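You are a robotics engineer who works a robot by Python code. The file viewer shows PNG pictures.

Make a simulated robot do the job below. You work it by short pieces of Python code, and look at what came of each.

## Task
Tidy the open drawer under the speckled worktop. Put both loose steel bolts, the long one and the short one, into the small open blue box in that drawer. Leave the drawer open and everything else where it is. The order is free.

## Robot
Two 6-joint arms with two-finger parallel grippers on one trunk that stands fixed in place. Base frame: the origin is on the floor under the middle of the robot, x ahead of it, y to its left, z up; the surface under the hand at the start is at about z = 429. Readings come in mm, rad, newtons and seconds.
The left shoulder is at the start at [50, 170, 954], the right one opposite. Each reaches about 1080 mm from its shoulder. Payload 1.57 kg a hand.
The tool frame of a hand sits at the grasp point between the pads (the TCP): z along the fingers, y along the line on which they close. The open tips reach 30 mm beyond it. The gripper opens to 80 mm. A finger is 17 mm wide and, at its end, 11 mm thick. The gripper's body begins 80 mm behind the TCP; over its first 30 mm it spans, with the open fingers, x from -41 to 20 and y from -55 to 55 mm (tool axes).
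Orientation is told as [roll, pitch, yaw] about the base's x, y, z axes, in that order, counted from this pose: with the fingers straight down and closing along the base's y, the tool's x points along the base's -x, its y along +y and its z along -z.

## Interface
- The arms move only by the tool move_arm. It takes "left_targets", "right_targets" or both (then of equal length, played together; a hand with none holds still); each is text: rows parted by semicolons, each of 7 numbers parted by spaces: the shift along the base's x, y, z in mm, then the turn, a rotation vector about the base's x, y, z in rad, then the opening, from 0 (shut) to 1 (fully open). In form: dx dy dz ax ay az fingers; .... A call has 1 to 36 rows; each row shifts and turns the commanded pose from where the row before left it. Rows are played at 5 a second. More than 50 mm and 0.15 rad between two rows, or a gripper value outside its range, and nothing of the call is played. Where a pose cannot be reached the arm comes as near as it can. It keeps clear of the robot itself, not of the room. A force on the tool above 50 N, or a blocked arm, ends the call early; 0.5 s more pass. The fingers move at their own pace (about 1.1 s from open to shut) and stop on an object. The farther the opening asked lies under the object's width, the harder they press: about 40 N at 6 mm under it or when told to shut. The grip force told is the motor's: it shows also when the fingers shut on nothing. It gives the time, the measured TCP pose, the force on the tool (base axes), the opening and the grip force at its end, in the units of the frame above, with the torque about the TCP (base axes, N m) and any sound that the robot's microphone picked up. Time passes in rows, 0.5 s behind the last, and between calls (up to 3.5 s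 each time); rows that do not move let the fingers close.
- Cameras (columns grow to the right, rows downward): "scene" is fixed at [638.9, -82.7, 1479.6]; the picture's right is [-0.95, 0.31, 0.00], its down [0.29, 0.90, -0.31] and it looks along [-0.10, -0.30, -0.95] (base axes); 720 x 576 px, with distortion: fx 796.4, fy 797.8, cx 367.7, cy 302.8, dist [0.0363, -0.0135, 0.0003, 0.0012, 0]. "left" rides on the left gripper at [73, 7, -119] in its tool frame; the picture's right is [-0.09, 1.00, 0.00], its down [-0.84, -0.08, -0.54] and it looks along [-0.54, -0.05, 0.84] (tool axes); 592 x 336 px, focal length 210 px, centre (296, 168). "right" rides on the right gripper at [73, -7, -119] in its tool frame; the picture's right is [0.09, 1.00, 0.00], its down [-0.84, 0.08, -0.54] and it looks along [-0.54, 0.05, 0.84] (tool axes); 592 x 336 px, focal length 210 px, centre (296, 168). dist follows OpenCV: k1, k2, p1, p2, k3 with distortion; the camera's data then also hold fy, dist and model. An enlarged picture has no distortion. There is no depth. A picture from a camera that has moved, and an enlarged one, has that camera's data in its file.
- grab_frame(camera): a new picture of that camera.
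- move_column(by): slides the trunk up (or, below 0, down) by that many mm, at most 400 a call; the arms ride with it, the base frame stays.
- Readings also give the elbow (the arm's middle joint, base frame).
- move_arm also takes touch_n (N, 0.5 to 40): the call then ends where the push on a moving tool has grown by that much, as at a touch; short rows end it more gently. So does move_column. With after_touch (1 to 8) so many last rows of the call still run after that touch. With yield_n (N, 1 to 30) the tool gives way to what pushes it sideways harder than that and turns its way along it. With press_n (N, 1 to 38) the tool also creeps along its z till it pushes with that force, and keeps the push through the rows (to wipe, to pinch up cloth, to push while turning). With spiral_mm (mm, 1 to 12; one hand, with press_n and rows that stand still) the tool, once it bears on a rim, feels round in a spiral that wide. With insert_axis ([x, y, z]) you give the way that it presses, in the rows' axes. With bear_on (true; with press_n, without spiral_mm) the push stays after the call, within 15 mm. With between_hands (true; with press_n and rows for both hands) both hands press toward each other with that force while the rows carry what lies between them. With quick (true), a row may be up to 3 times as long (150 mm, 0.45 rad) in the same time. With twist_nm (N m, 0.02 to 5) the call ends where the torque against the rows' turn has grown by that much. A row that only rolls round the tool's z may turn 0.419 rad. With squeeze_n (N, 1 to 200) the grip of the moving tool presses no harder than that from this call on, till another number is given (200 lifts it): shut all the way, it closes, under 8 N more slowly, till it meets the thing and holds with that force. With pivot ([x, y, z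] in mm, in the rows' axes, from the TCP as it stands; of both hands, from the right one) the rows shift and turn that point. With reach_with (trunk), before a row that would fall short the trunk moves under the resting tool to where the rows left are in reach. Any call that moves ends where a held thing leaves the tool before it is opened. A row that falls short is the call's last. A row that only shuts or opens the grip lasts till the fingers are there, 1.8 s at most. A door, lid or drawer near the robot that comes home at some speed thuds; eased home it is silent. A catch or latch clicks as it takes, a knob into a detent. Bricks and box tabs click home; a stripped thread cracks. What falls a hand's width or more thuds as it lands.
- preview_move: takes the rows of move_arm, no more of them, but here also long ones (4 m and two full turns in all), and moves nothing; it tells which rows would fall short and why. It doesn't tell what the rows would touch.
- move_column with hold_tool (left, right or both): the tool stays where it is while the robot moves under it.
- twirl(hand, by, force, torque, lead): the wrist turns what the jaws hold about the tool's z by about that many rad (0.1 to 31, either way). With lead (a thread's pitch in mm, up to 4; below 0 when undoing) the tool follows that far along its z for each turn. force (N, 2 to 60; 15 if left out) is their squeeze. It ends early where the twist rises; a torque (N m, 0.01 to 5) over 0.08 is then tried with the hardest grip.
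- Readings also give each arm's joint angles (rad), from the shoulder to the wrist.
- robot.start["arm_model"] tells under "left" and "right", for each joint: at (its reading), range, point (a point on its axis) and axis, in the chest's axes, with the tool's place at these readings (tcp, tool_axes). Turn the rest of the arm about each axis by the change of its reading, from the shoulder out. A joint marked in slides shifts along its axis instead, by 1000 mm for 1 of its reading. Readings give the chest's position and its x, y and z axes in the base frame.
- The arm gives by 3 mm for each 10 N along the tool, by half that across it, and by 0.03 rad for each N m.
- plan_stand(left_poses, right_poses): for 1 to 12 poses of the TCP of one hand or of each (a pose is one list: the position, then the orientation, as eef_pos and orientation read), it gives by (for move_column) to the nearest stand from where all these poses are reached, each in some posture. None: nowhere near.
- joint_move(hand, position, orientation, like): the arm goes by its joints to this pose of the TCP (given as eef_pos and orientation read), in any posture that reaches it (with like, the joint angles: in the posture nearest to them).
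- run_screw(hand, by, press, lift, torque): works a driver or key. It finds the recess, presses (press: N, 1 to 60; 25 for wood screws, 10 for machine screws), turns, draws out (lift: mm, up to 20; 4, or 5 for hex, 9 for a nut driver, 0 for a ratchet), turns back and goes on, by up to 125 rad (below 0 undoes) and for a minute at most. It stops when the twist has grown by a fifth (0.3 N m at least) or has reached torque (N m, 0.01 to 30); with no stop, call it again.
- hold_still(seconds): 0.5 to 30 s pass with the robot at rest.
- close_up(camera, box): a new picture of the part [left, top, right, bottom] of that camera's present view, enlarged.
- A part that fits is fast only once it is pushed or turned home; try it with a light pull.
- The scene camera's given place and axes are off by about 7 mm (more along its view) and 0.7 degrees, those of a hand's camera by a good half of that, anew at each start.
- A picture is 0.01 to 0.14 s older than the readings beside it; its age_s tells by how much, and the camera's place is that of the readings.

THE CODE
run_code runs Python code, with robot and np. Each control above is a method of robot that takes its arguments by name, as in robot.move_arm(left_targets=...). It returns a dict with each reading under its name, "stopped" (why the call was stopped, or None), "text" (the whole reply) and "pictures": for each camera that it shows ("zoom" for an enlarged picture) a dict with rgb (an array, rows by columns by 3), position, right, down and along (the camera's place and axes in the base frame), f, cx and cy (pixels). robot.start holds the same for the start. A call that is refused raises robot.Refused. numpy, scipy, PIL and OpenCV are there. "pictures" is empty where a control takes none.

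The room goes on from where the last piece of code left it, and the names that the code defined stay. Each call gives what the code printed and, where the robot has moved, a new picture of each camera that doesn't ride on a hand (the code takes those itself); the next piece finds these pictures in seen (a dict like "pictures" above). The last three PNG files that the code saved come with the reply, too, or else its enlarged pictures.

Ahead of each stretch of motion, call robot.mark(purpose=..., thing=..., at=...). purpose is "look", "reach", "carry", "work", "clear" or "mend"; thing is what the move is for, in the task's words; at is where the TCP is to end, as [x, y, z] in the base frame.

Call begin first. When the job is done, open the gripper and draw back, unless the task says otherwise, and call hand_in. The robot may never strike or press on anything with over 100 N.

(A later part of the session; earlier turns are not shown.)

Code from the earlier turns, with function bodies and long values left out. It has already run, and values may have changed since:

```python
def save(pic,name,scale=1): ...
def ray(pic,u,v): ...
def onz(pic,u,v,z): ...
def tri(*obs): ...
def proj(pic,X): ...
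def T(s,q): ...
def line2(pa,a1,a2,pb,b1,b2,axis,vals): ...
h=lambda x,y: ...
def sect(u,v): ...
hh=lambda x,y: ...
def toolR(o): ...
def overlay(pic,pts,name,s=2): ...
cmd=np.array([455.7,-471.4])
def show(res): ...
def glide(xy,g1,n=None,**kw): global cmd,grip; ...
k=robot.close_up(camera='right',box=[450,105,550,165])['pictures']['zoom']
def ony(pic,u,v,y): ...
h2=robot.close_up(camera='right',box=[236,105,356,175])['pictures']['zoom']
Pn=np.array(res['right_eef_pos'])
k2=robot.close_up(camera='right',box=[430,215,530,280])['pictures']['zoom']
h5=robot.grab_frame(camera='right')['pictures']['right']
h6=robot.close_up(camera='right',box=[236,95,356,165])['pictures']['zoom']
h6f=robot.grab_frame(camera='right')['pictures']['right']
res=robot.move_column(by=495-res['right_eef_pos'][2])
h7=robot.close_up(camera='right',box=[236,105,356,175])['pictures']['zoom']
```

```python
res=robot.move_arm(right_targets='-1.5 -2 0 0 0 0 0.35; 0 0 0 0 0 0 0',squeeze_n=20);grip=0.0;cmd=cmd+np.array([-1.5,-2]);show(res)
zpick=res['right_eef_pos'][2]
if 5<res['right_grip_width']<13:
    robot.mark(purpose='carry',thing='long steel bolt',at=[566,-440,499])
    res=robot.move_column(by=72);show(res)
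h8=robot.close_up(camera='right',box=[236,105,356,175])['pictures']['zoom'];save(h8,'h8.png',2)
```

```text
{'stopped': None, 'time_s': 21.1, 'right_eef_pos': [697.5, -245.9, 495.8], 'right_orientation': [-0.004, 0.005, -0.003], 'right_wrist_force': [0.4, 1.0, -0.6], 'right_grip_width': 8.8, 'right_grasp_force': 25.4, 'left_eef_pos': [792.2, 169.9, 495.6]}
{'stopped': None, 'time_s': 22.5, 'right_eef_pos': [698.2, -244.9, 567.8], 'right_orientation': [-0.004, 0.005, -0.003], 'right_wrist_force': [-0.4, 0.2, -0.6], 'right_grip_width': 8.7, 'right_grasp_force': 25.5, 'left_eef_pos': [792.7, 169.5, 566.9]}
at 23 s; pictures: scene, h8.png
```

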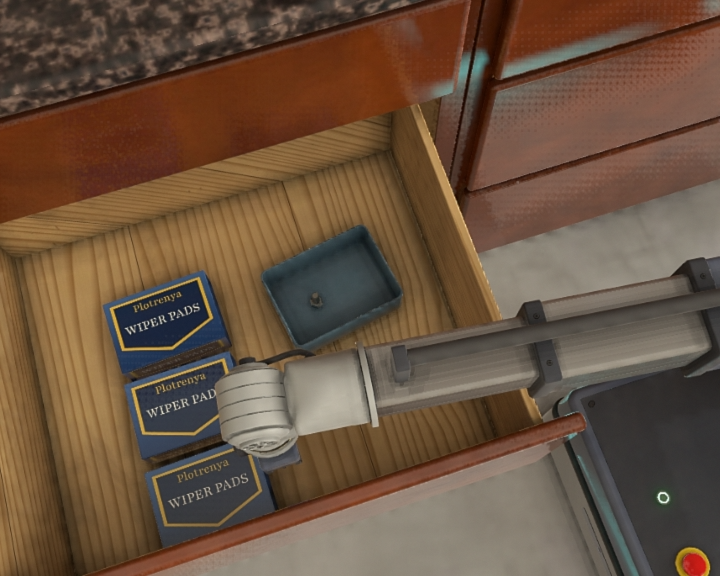

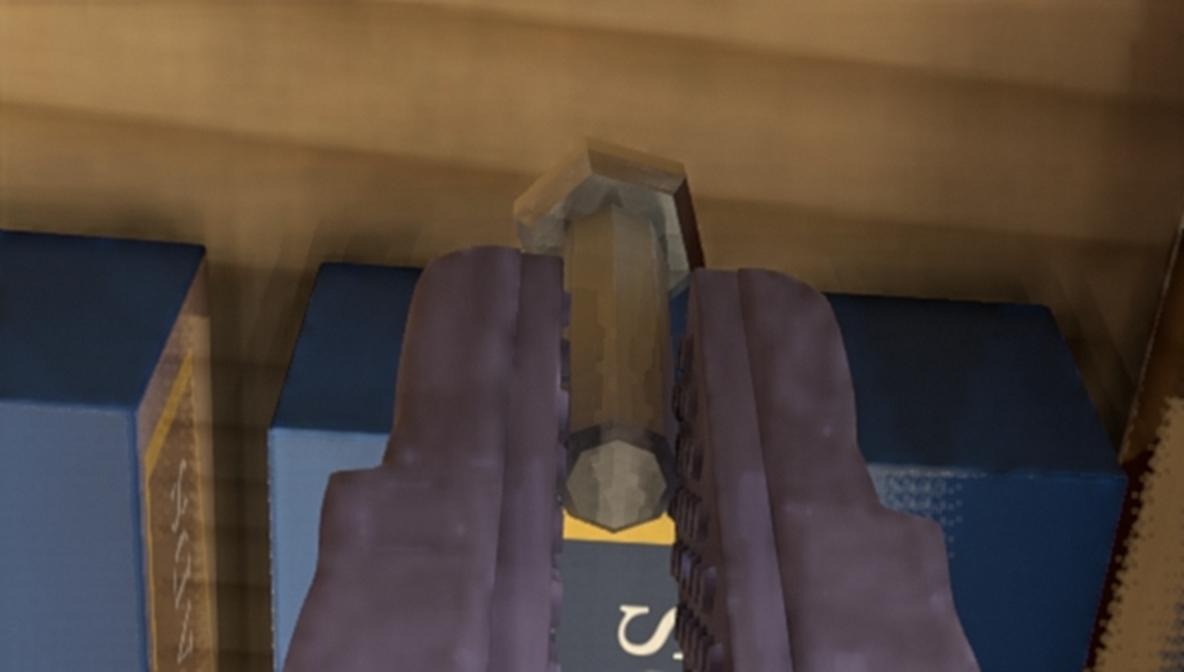

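```python
res=glide([566,-442],0.0)
res=robot.move_column(by=zpick+3-res['right_eef_pos'][2]);show(res)
h9=robot.grab_frame(camera='right')['pictures']['right'];save(h9,'h9.png',2)
h9z=robot.close_up(camera='right',box=[236,105,356,175])['pictures']['zoom'];save(h9z,'h9z.png',2)
```

```text
{'stopped': None, 'time_s': 25.2, 'right_eef_pos': [566.0, -443.1, 567.8], 'right_orientation': [-0.004, 0.005, -0.003], 'right_wrist_force': [-0.5, 0.0, -0.7], 'right_grip_width': 8.7, 'right_grasp_force': 25.4, 'left_eef_pos': [792.2, 169.2, 567.2]}
{'stopped': None, 'time_s': 26.9, 'right_eef_pos': [565.1, -441.0, 498.7], 'right_orientation': [-0.007, -0.001, -0.003], 'right_wrist_force': [0.1, -0.8, 2.6], 'right_grip_width': 8.9, 'right_grasp_force': 17.9, 'left_eef_pos': [792.9, 170.0, 497.3]}
at 27 s; pictures: scene, h9.png, h9z.png
```

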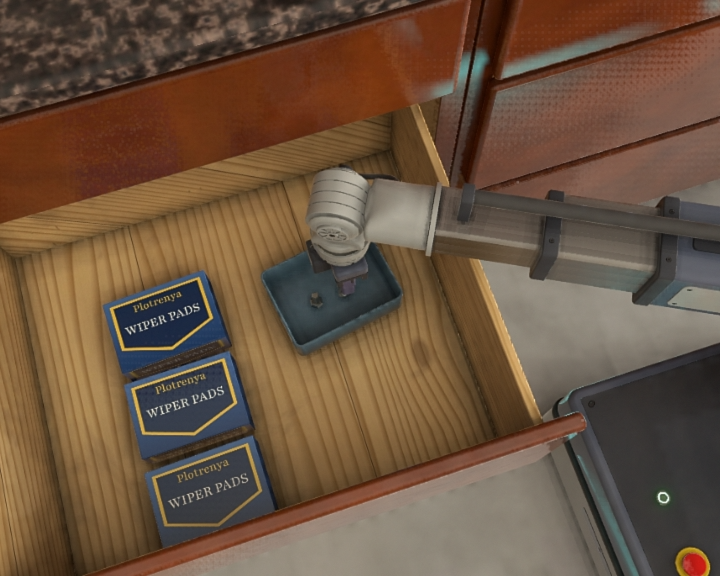

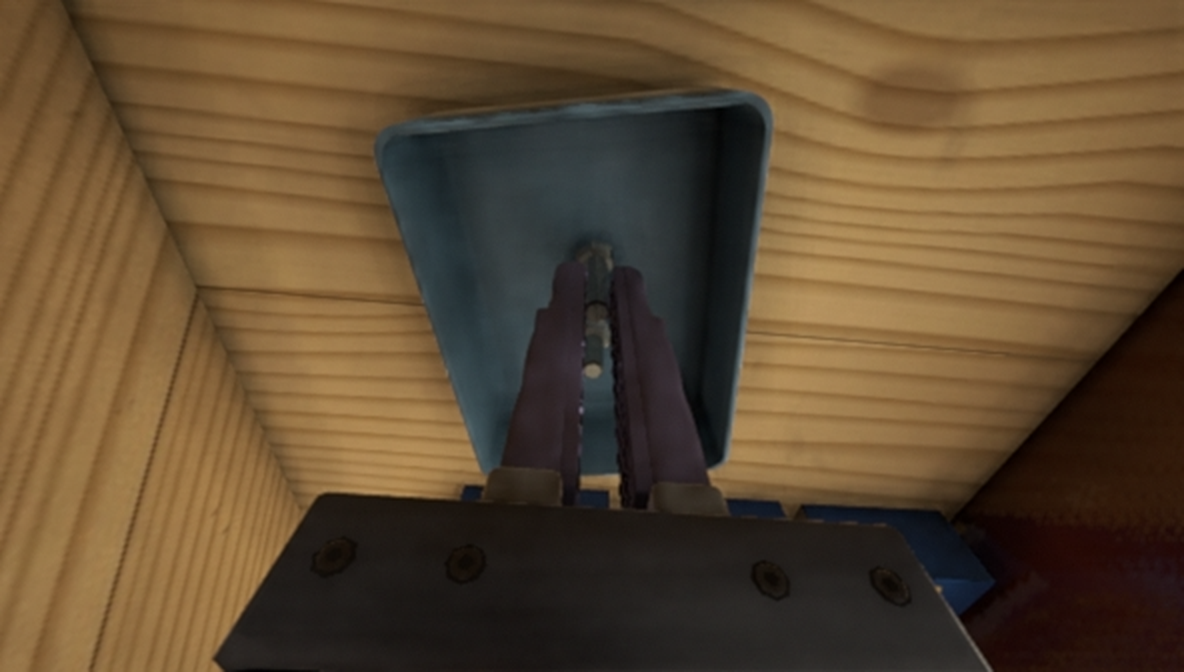

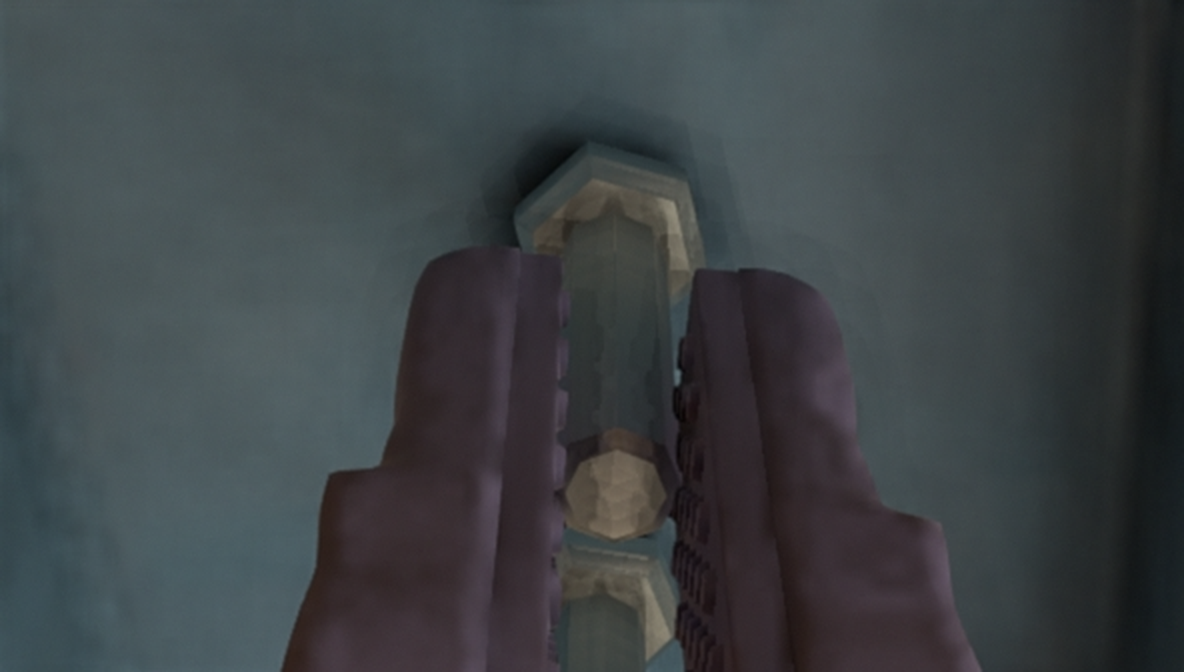

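```python
robot.mark(purpose='clear',thing='long steel bolt',at=[566,-442,733])
res=robot.move_arm(right_targets='0 0 0 0 0 0 0.6');grip=0.6;show(res)
res=robot.move_column(by=235);show(res)
fz=robot.close_up(camera='scene',box=[245,210,420,365])['pictures']['zoom'];save(fz,'fz.png',1.3)
fr=robot.grab_frame(camera='right')['pictures']['right'];save(fr,'fr.png',2)
frz=robot.close_up(camera='right',box=[226,20,366,130])['pictures']['zoom'];save(frz,'frz.png',2)
```

```text
{'stopped': None, 'time_s': 27.7, 'right_eef_pos': [565.4, -441.4, 498.6], 'right_orientation': [0.004, -0.003, -0.002], 'right_wrist_force': [0.4, -0.2, 0.0], 'right_grip_width': 47.7, 'right_grasp_force': 0.0, 'left_eef_pos': [793.0, 170.0, 497.2]}
{'stopped': None, 'time_s': 30.9, 'right_eef_pos': [565.5, -442.0, 732.7], 'right_orientation': [0.004, -0.003, -0.002], 'right_wrist_force': [0.0, 0.0, 0.5], 'right_grip_width': 47.7, 'right_grasp_force': 0.0, 'left_eef_pos': [794.1, 170.4, 732.6]}
at 31 s; pictures: scene, fz.png, fr.png, frz.png
```

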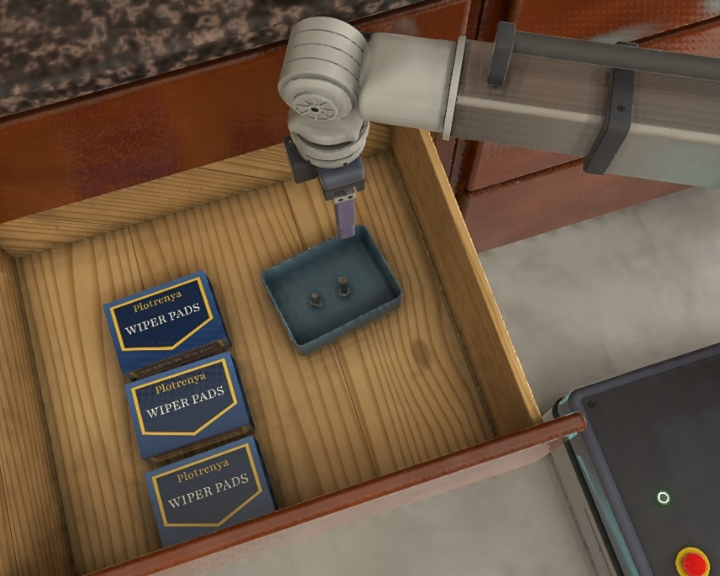

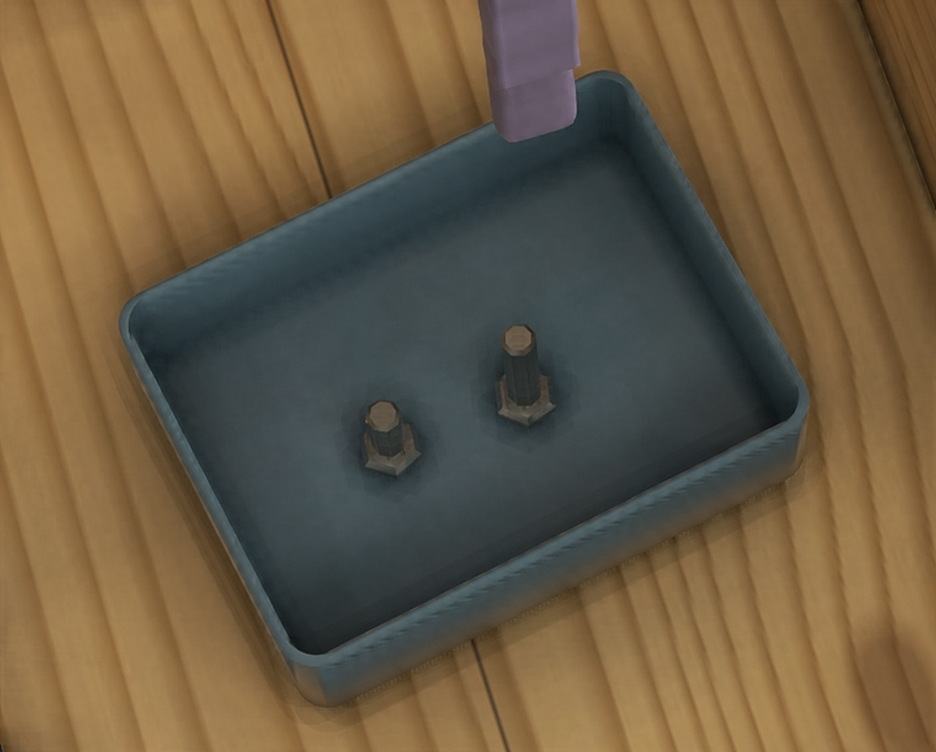

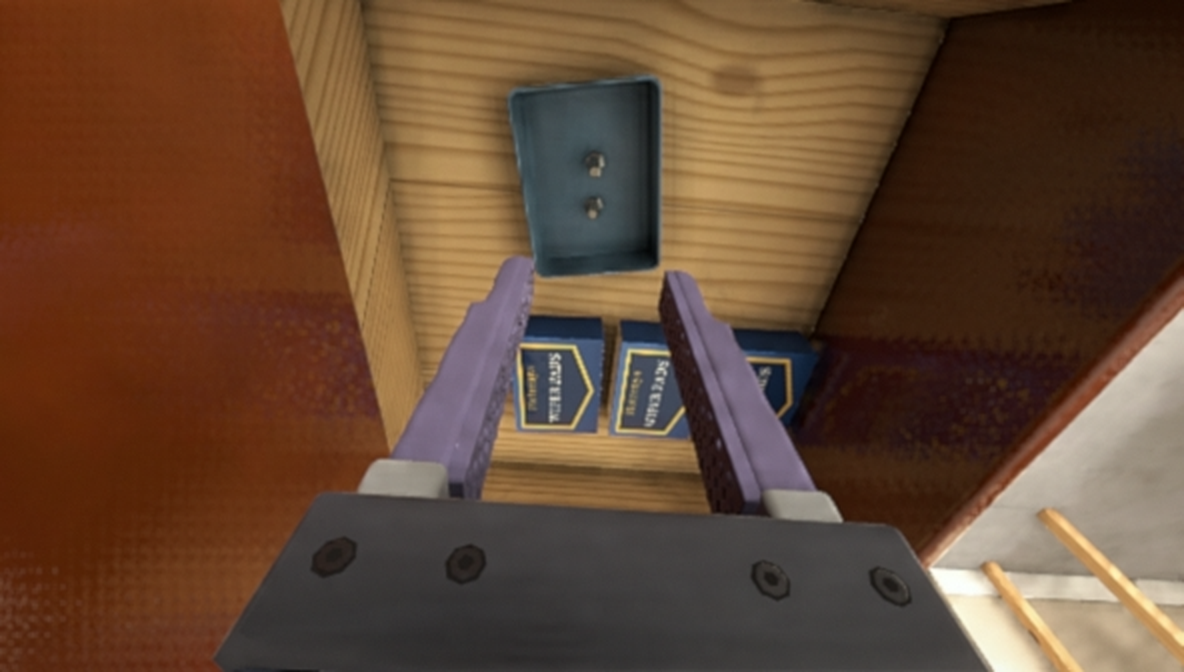

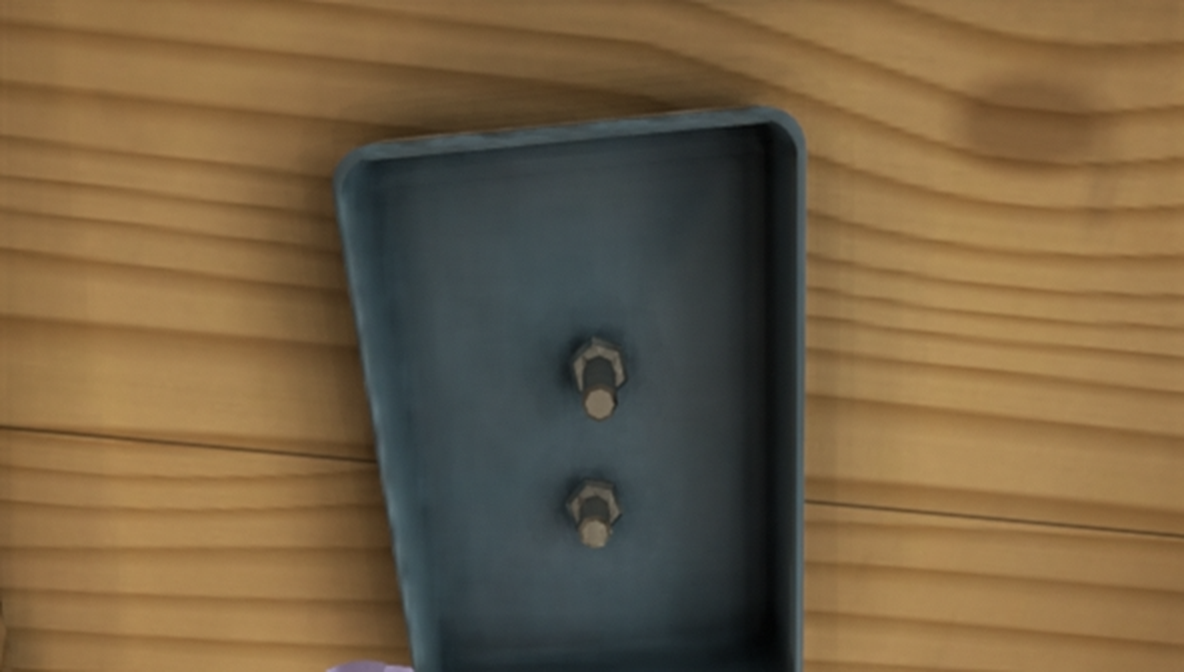

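Request:
hand_in()

```text
Handed in.
```

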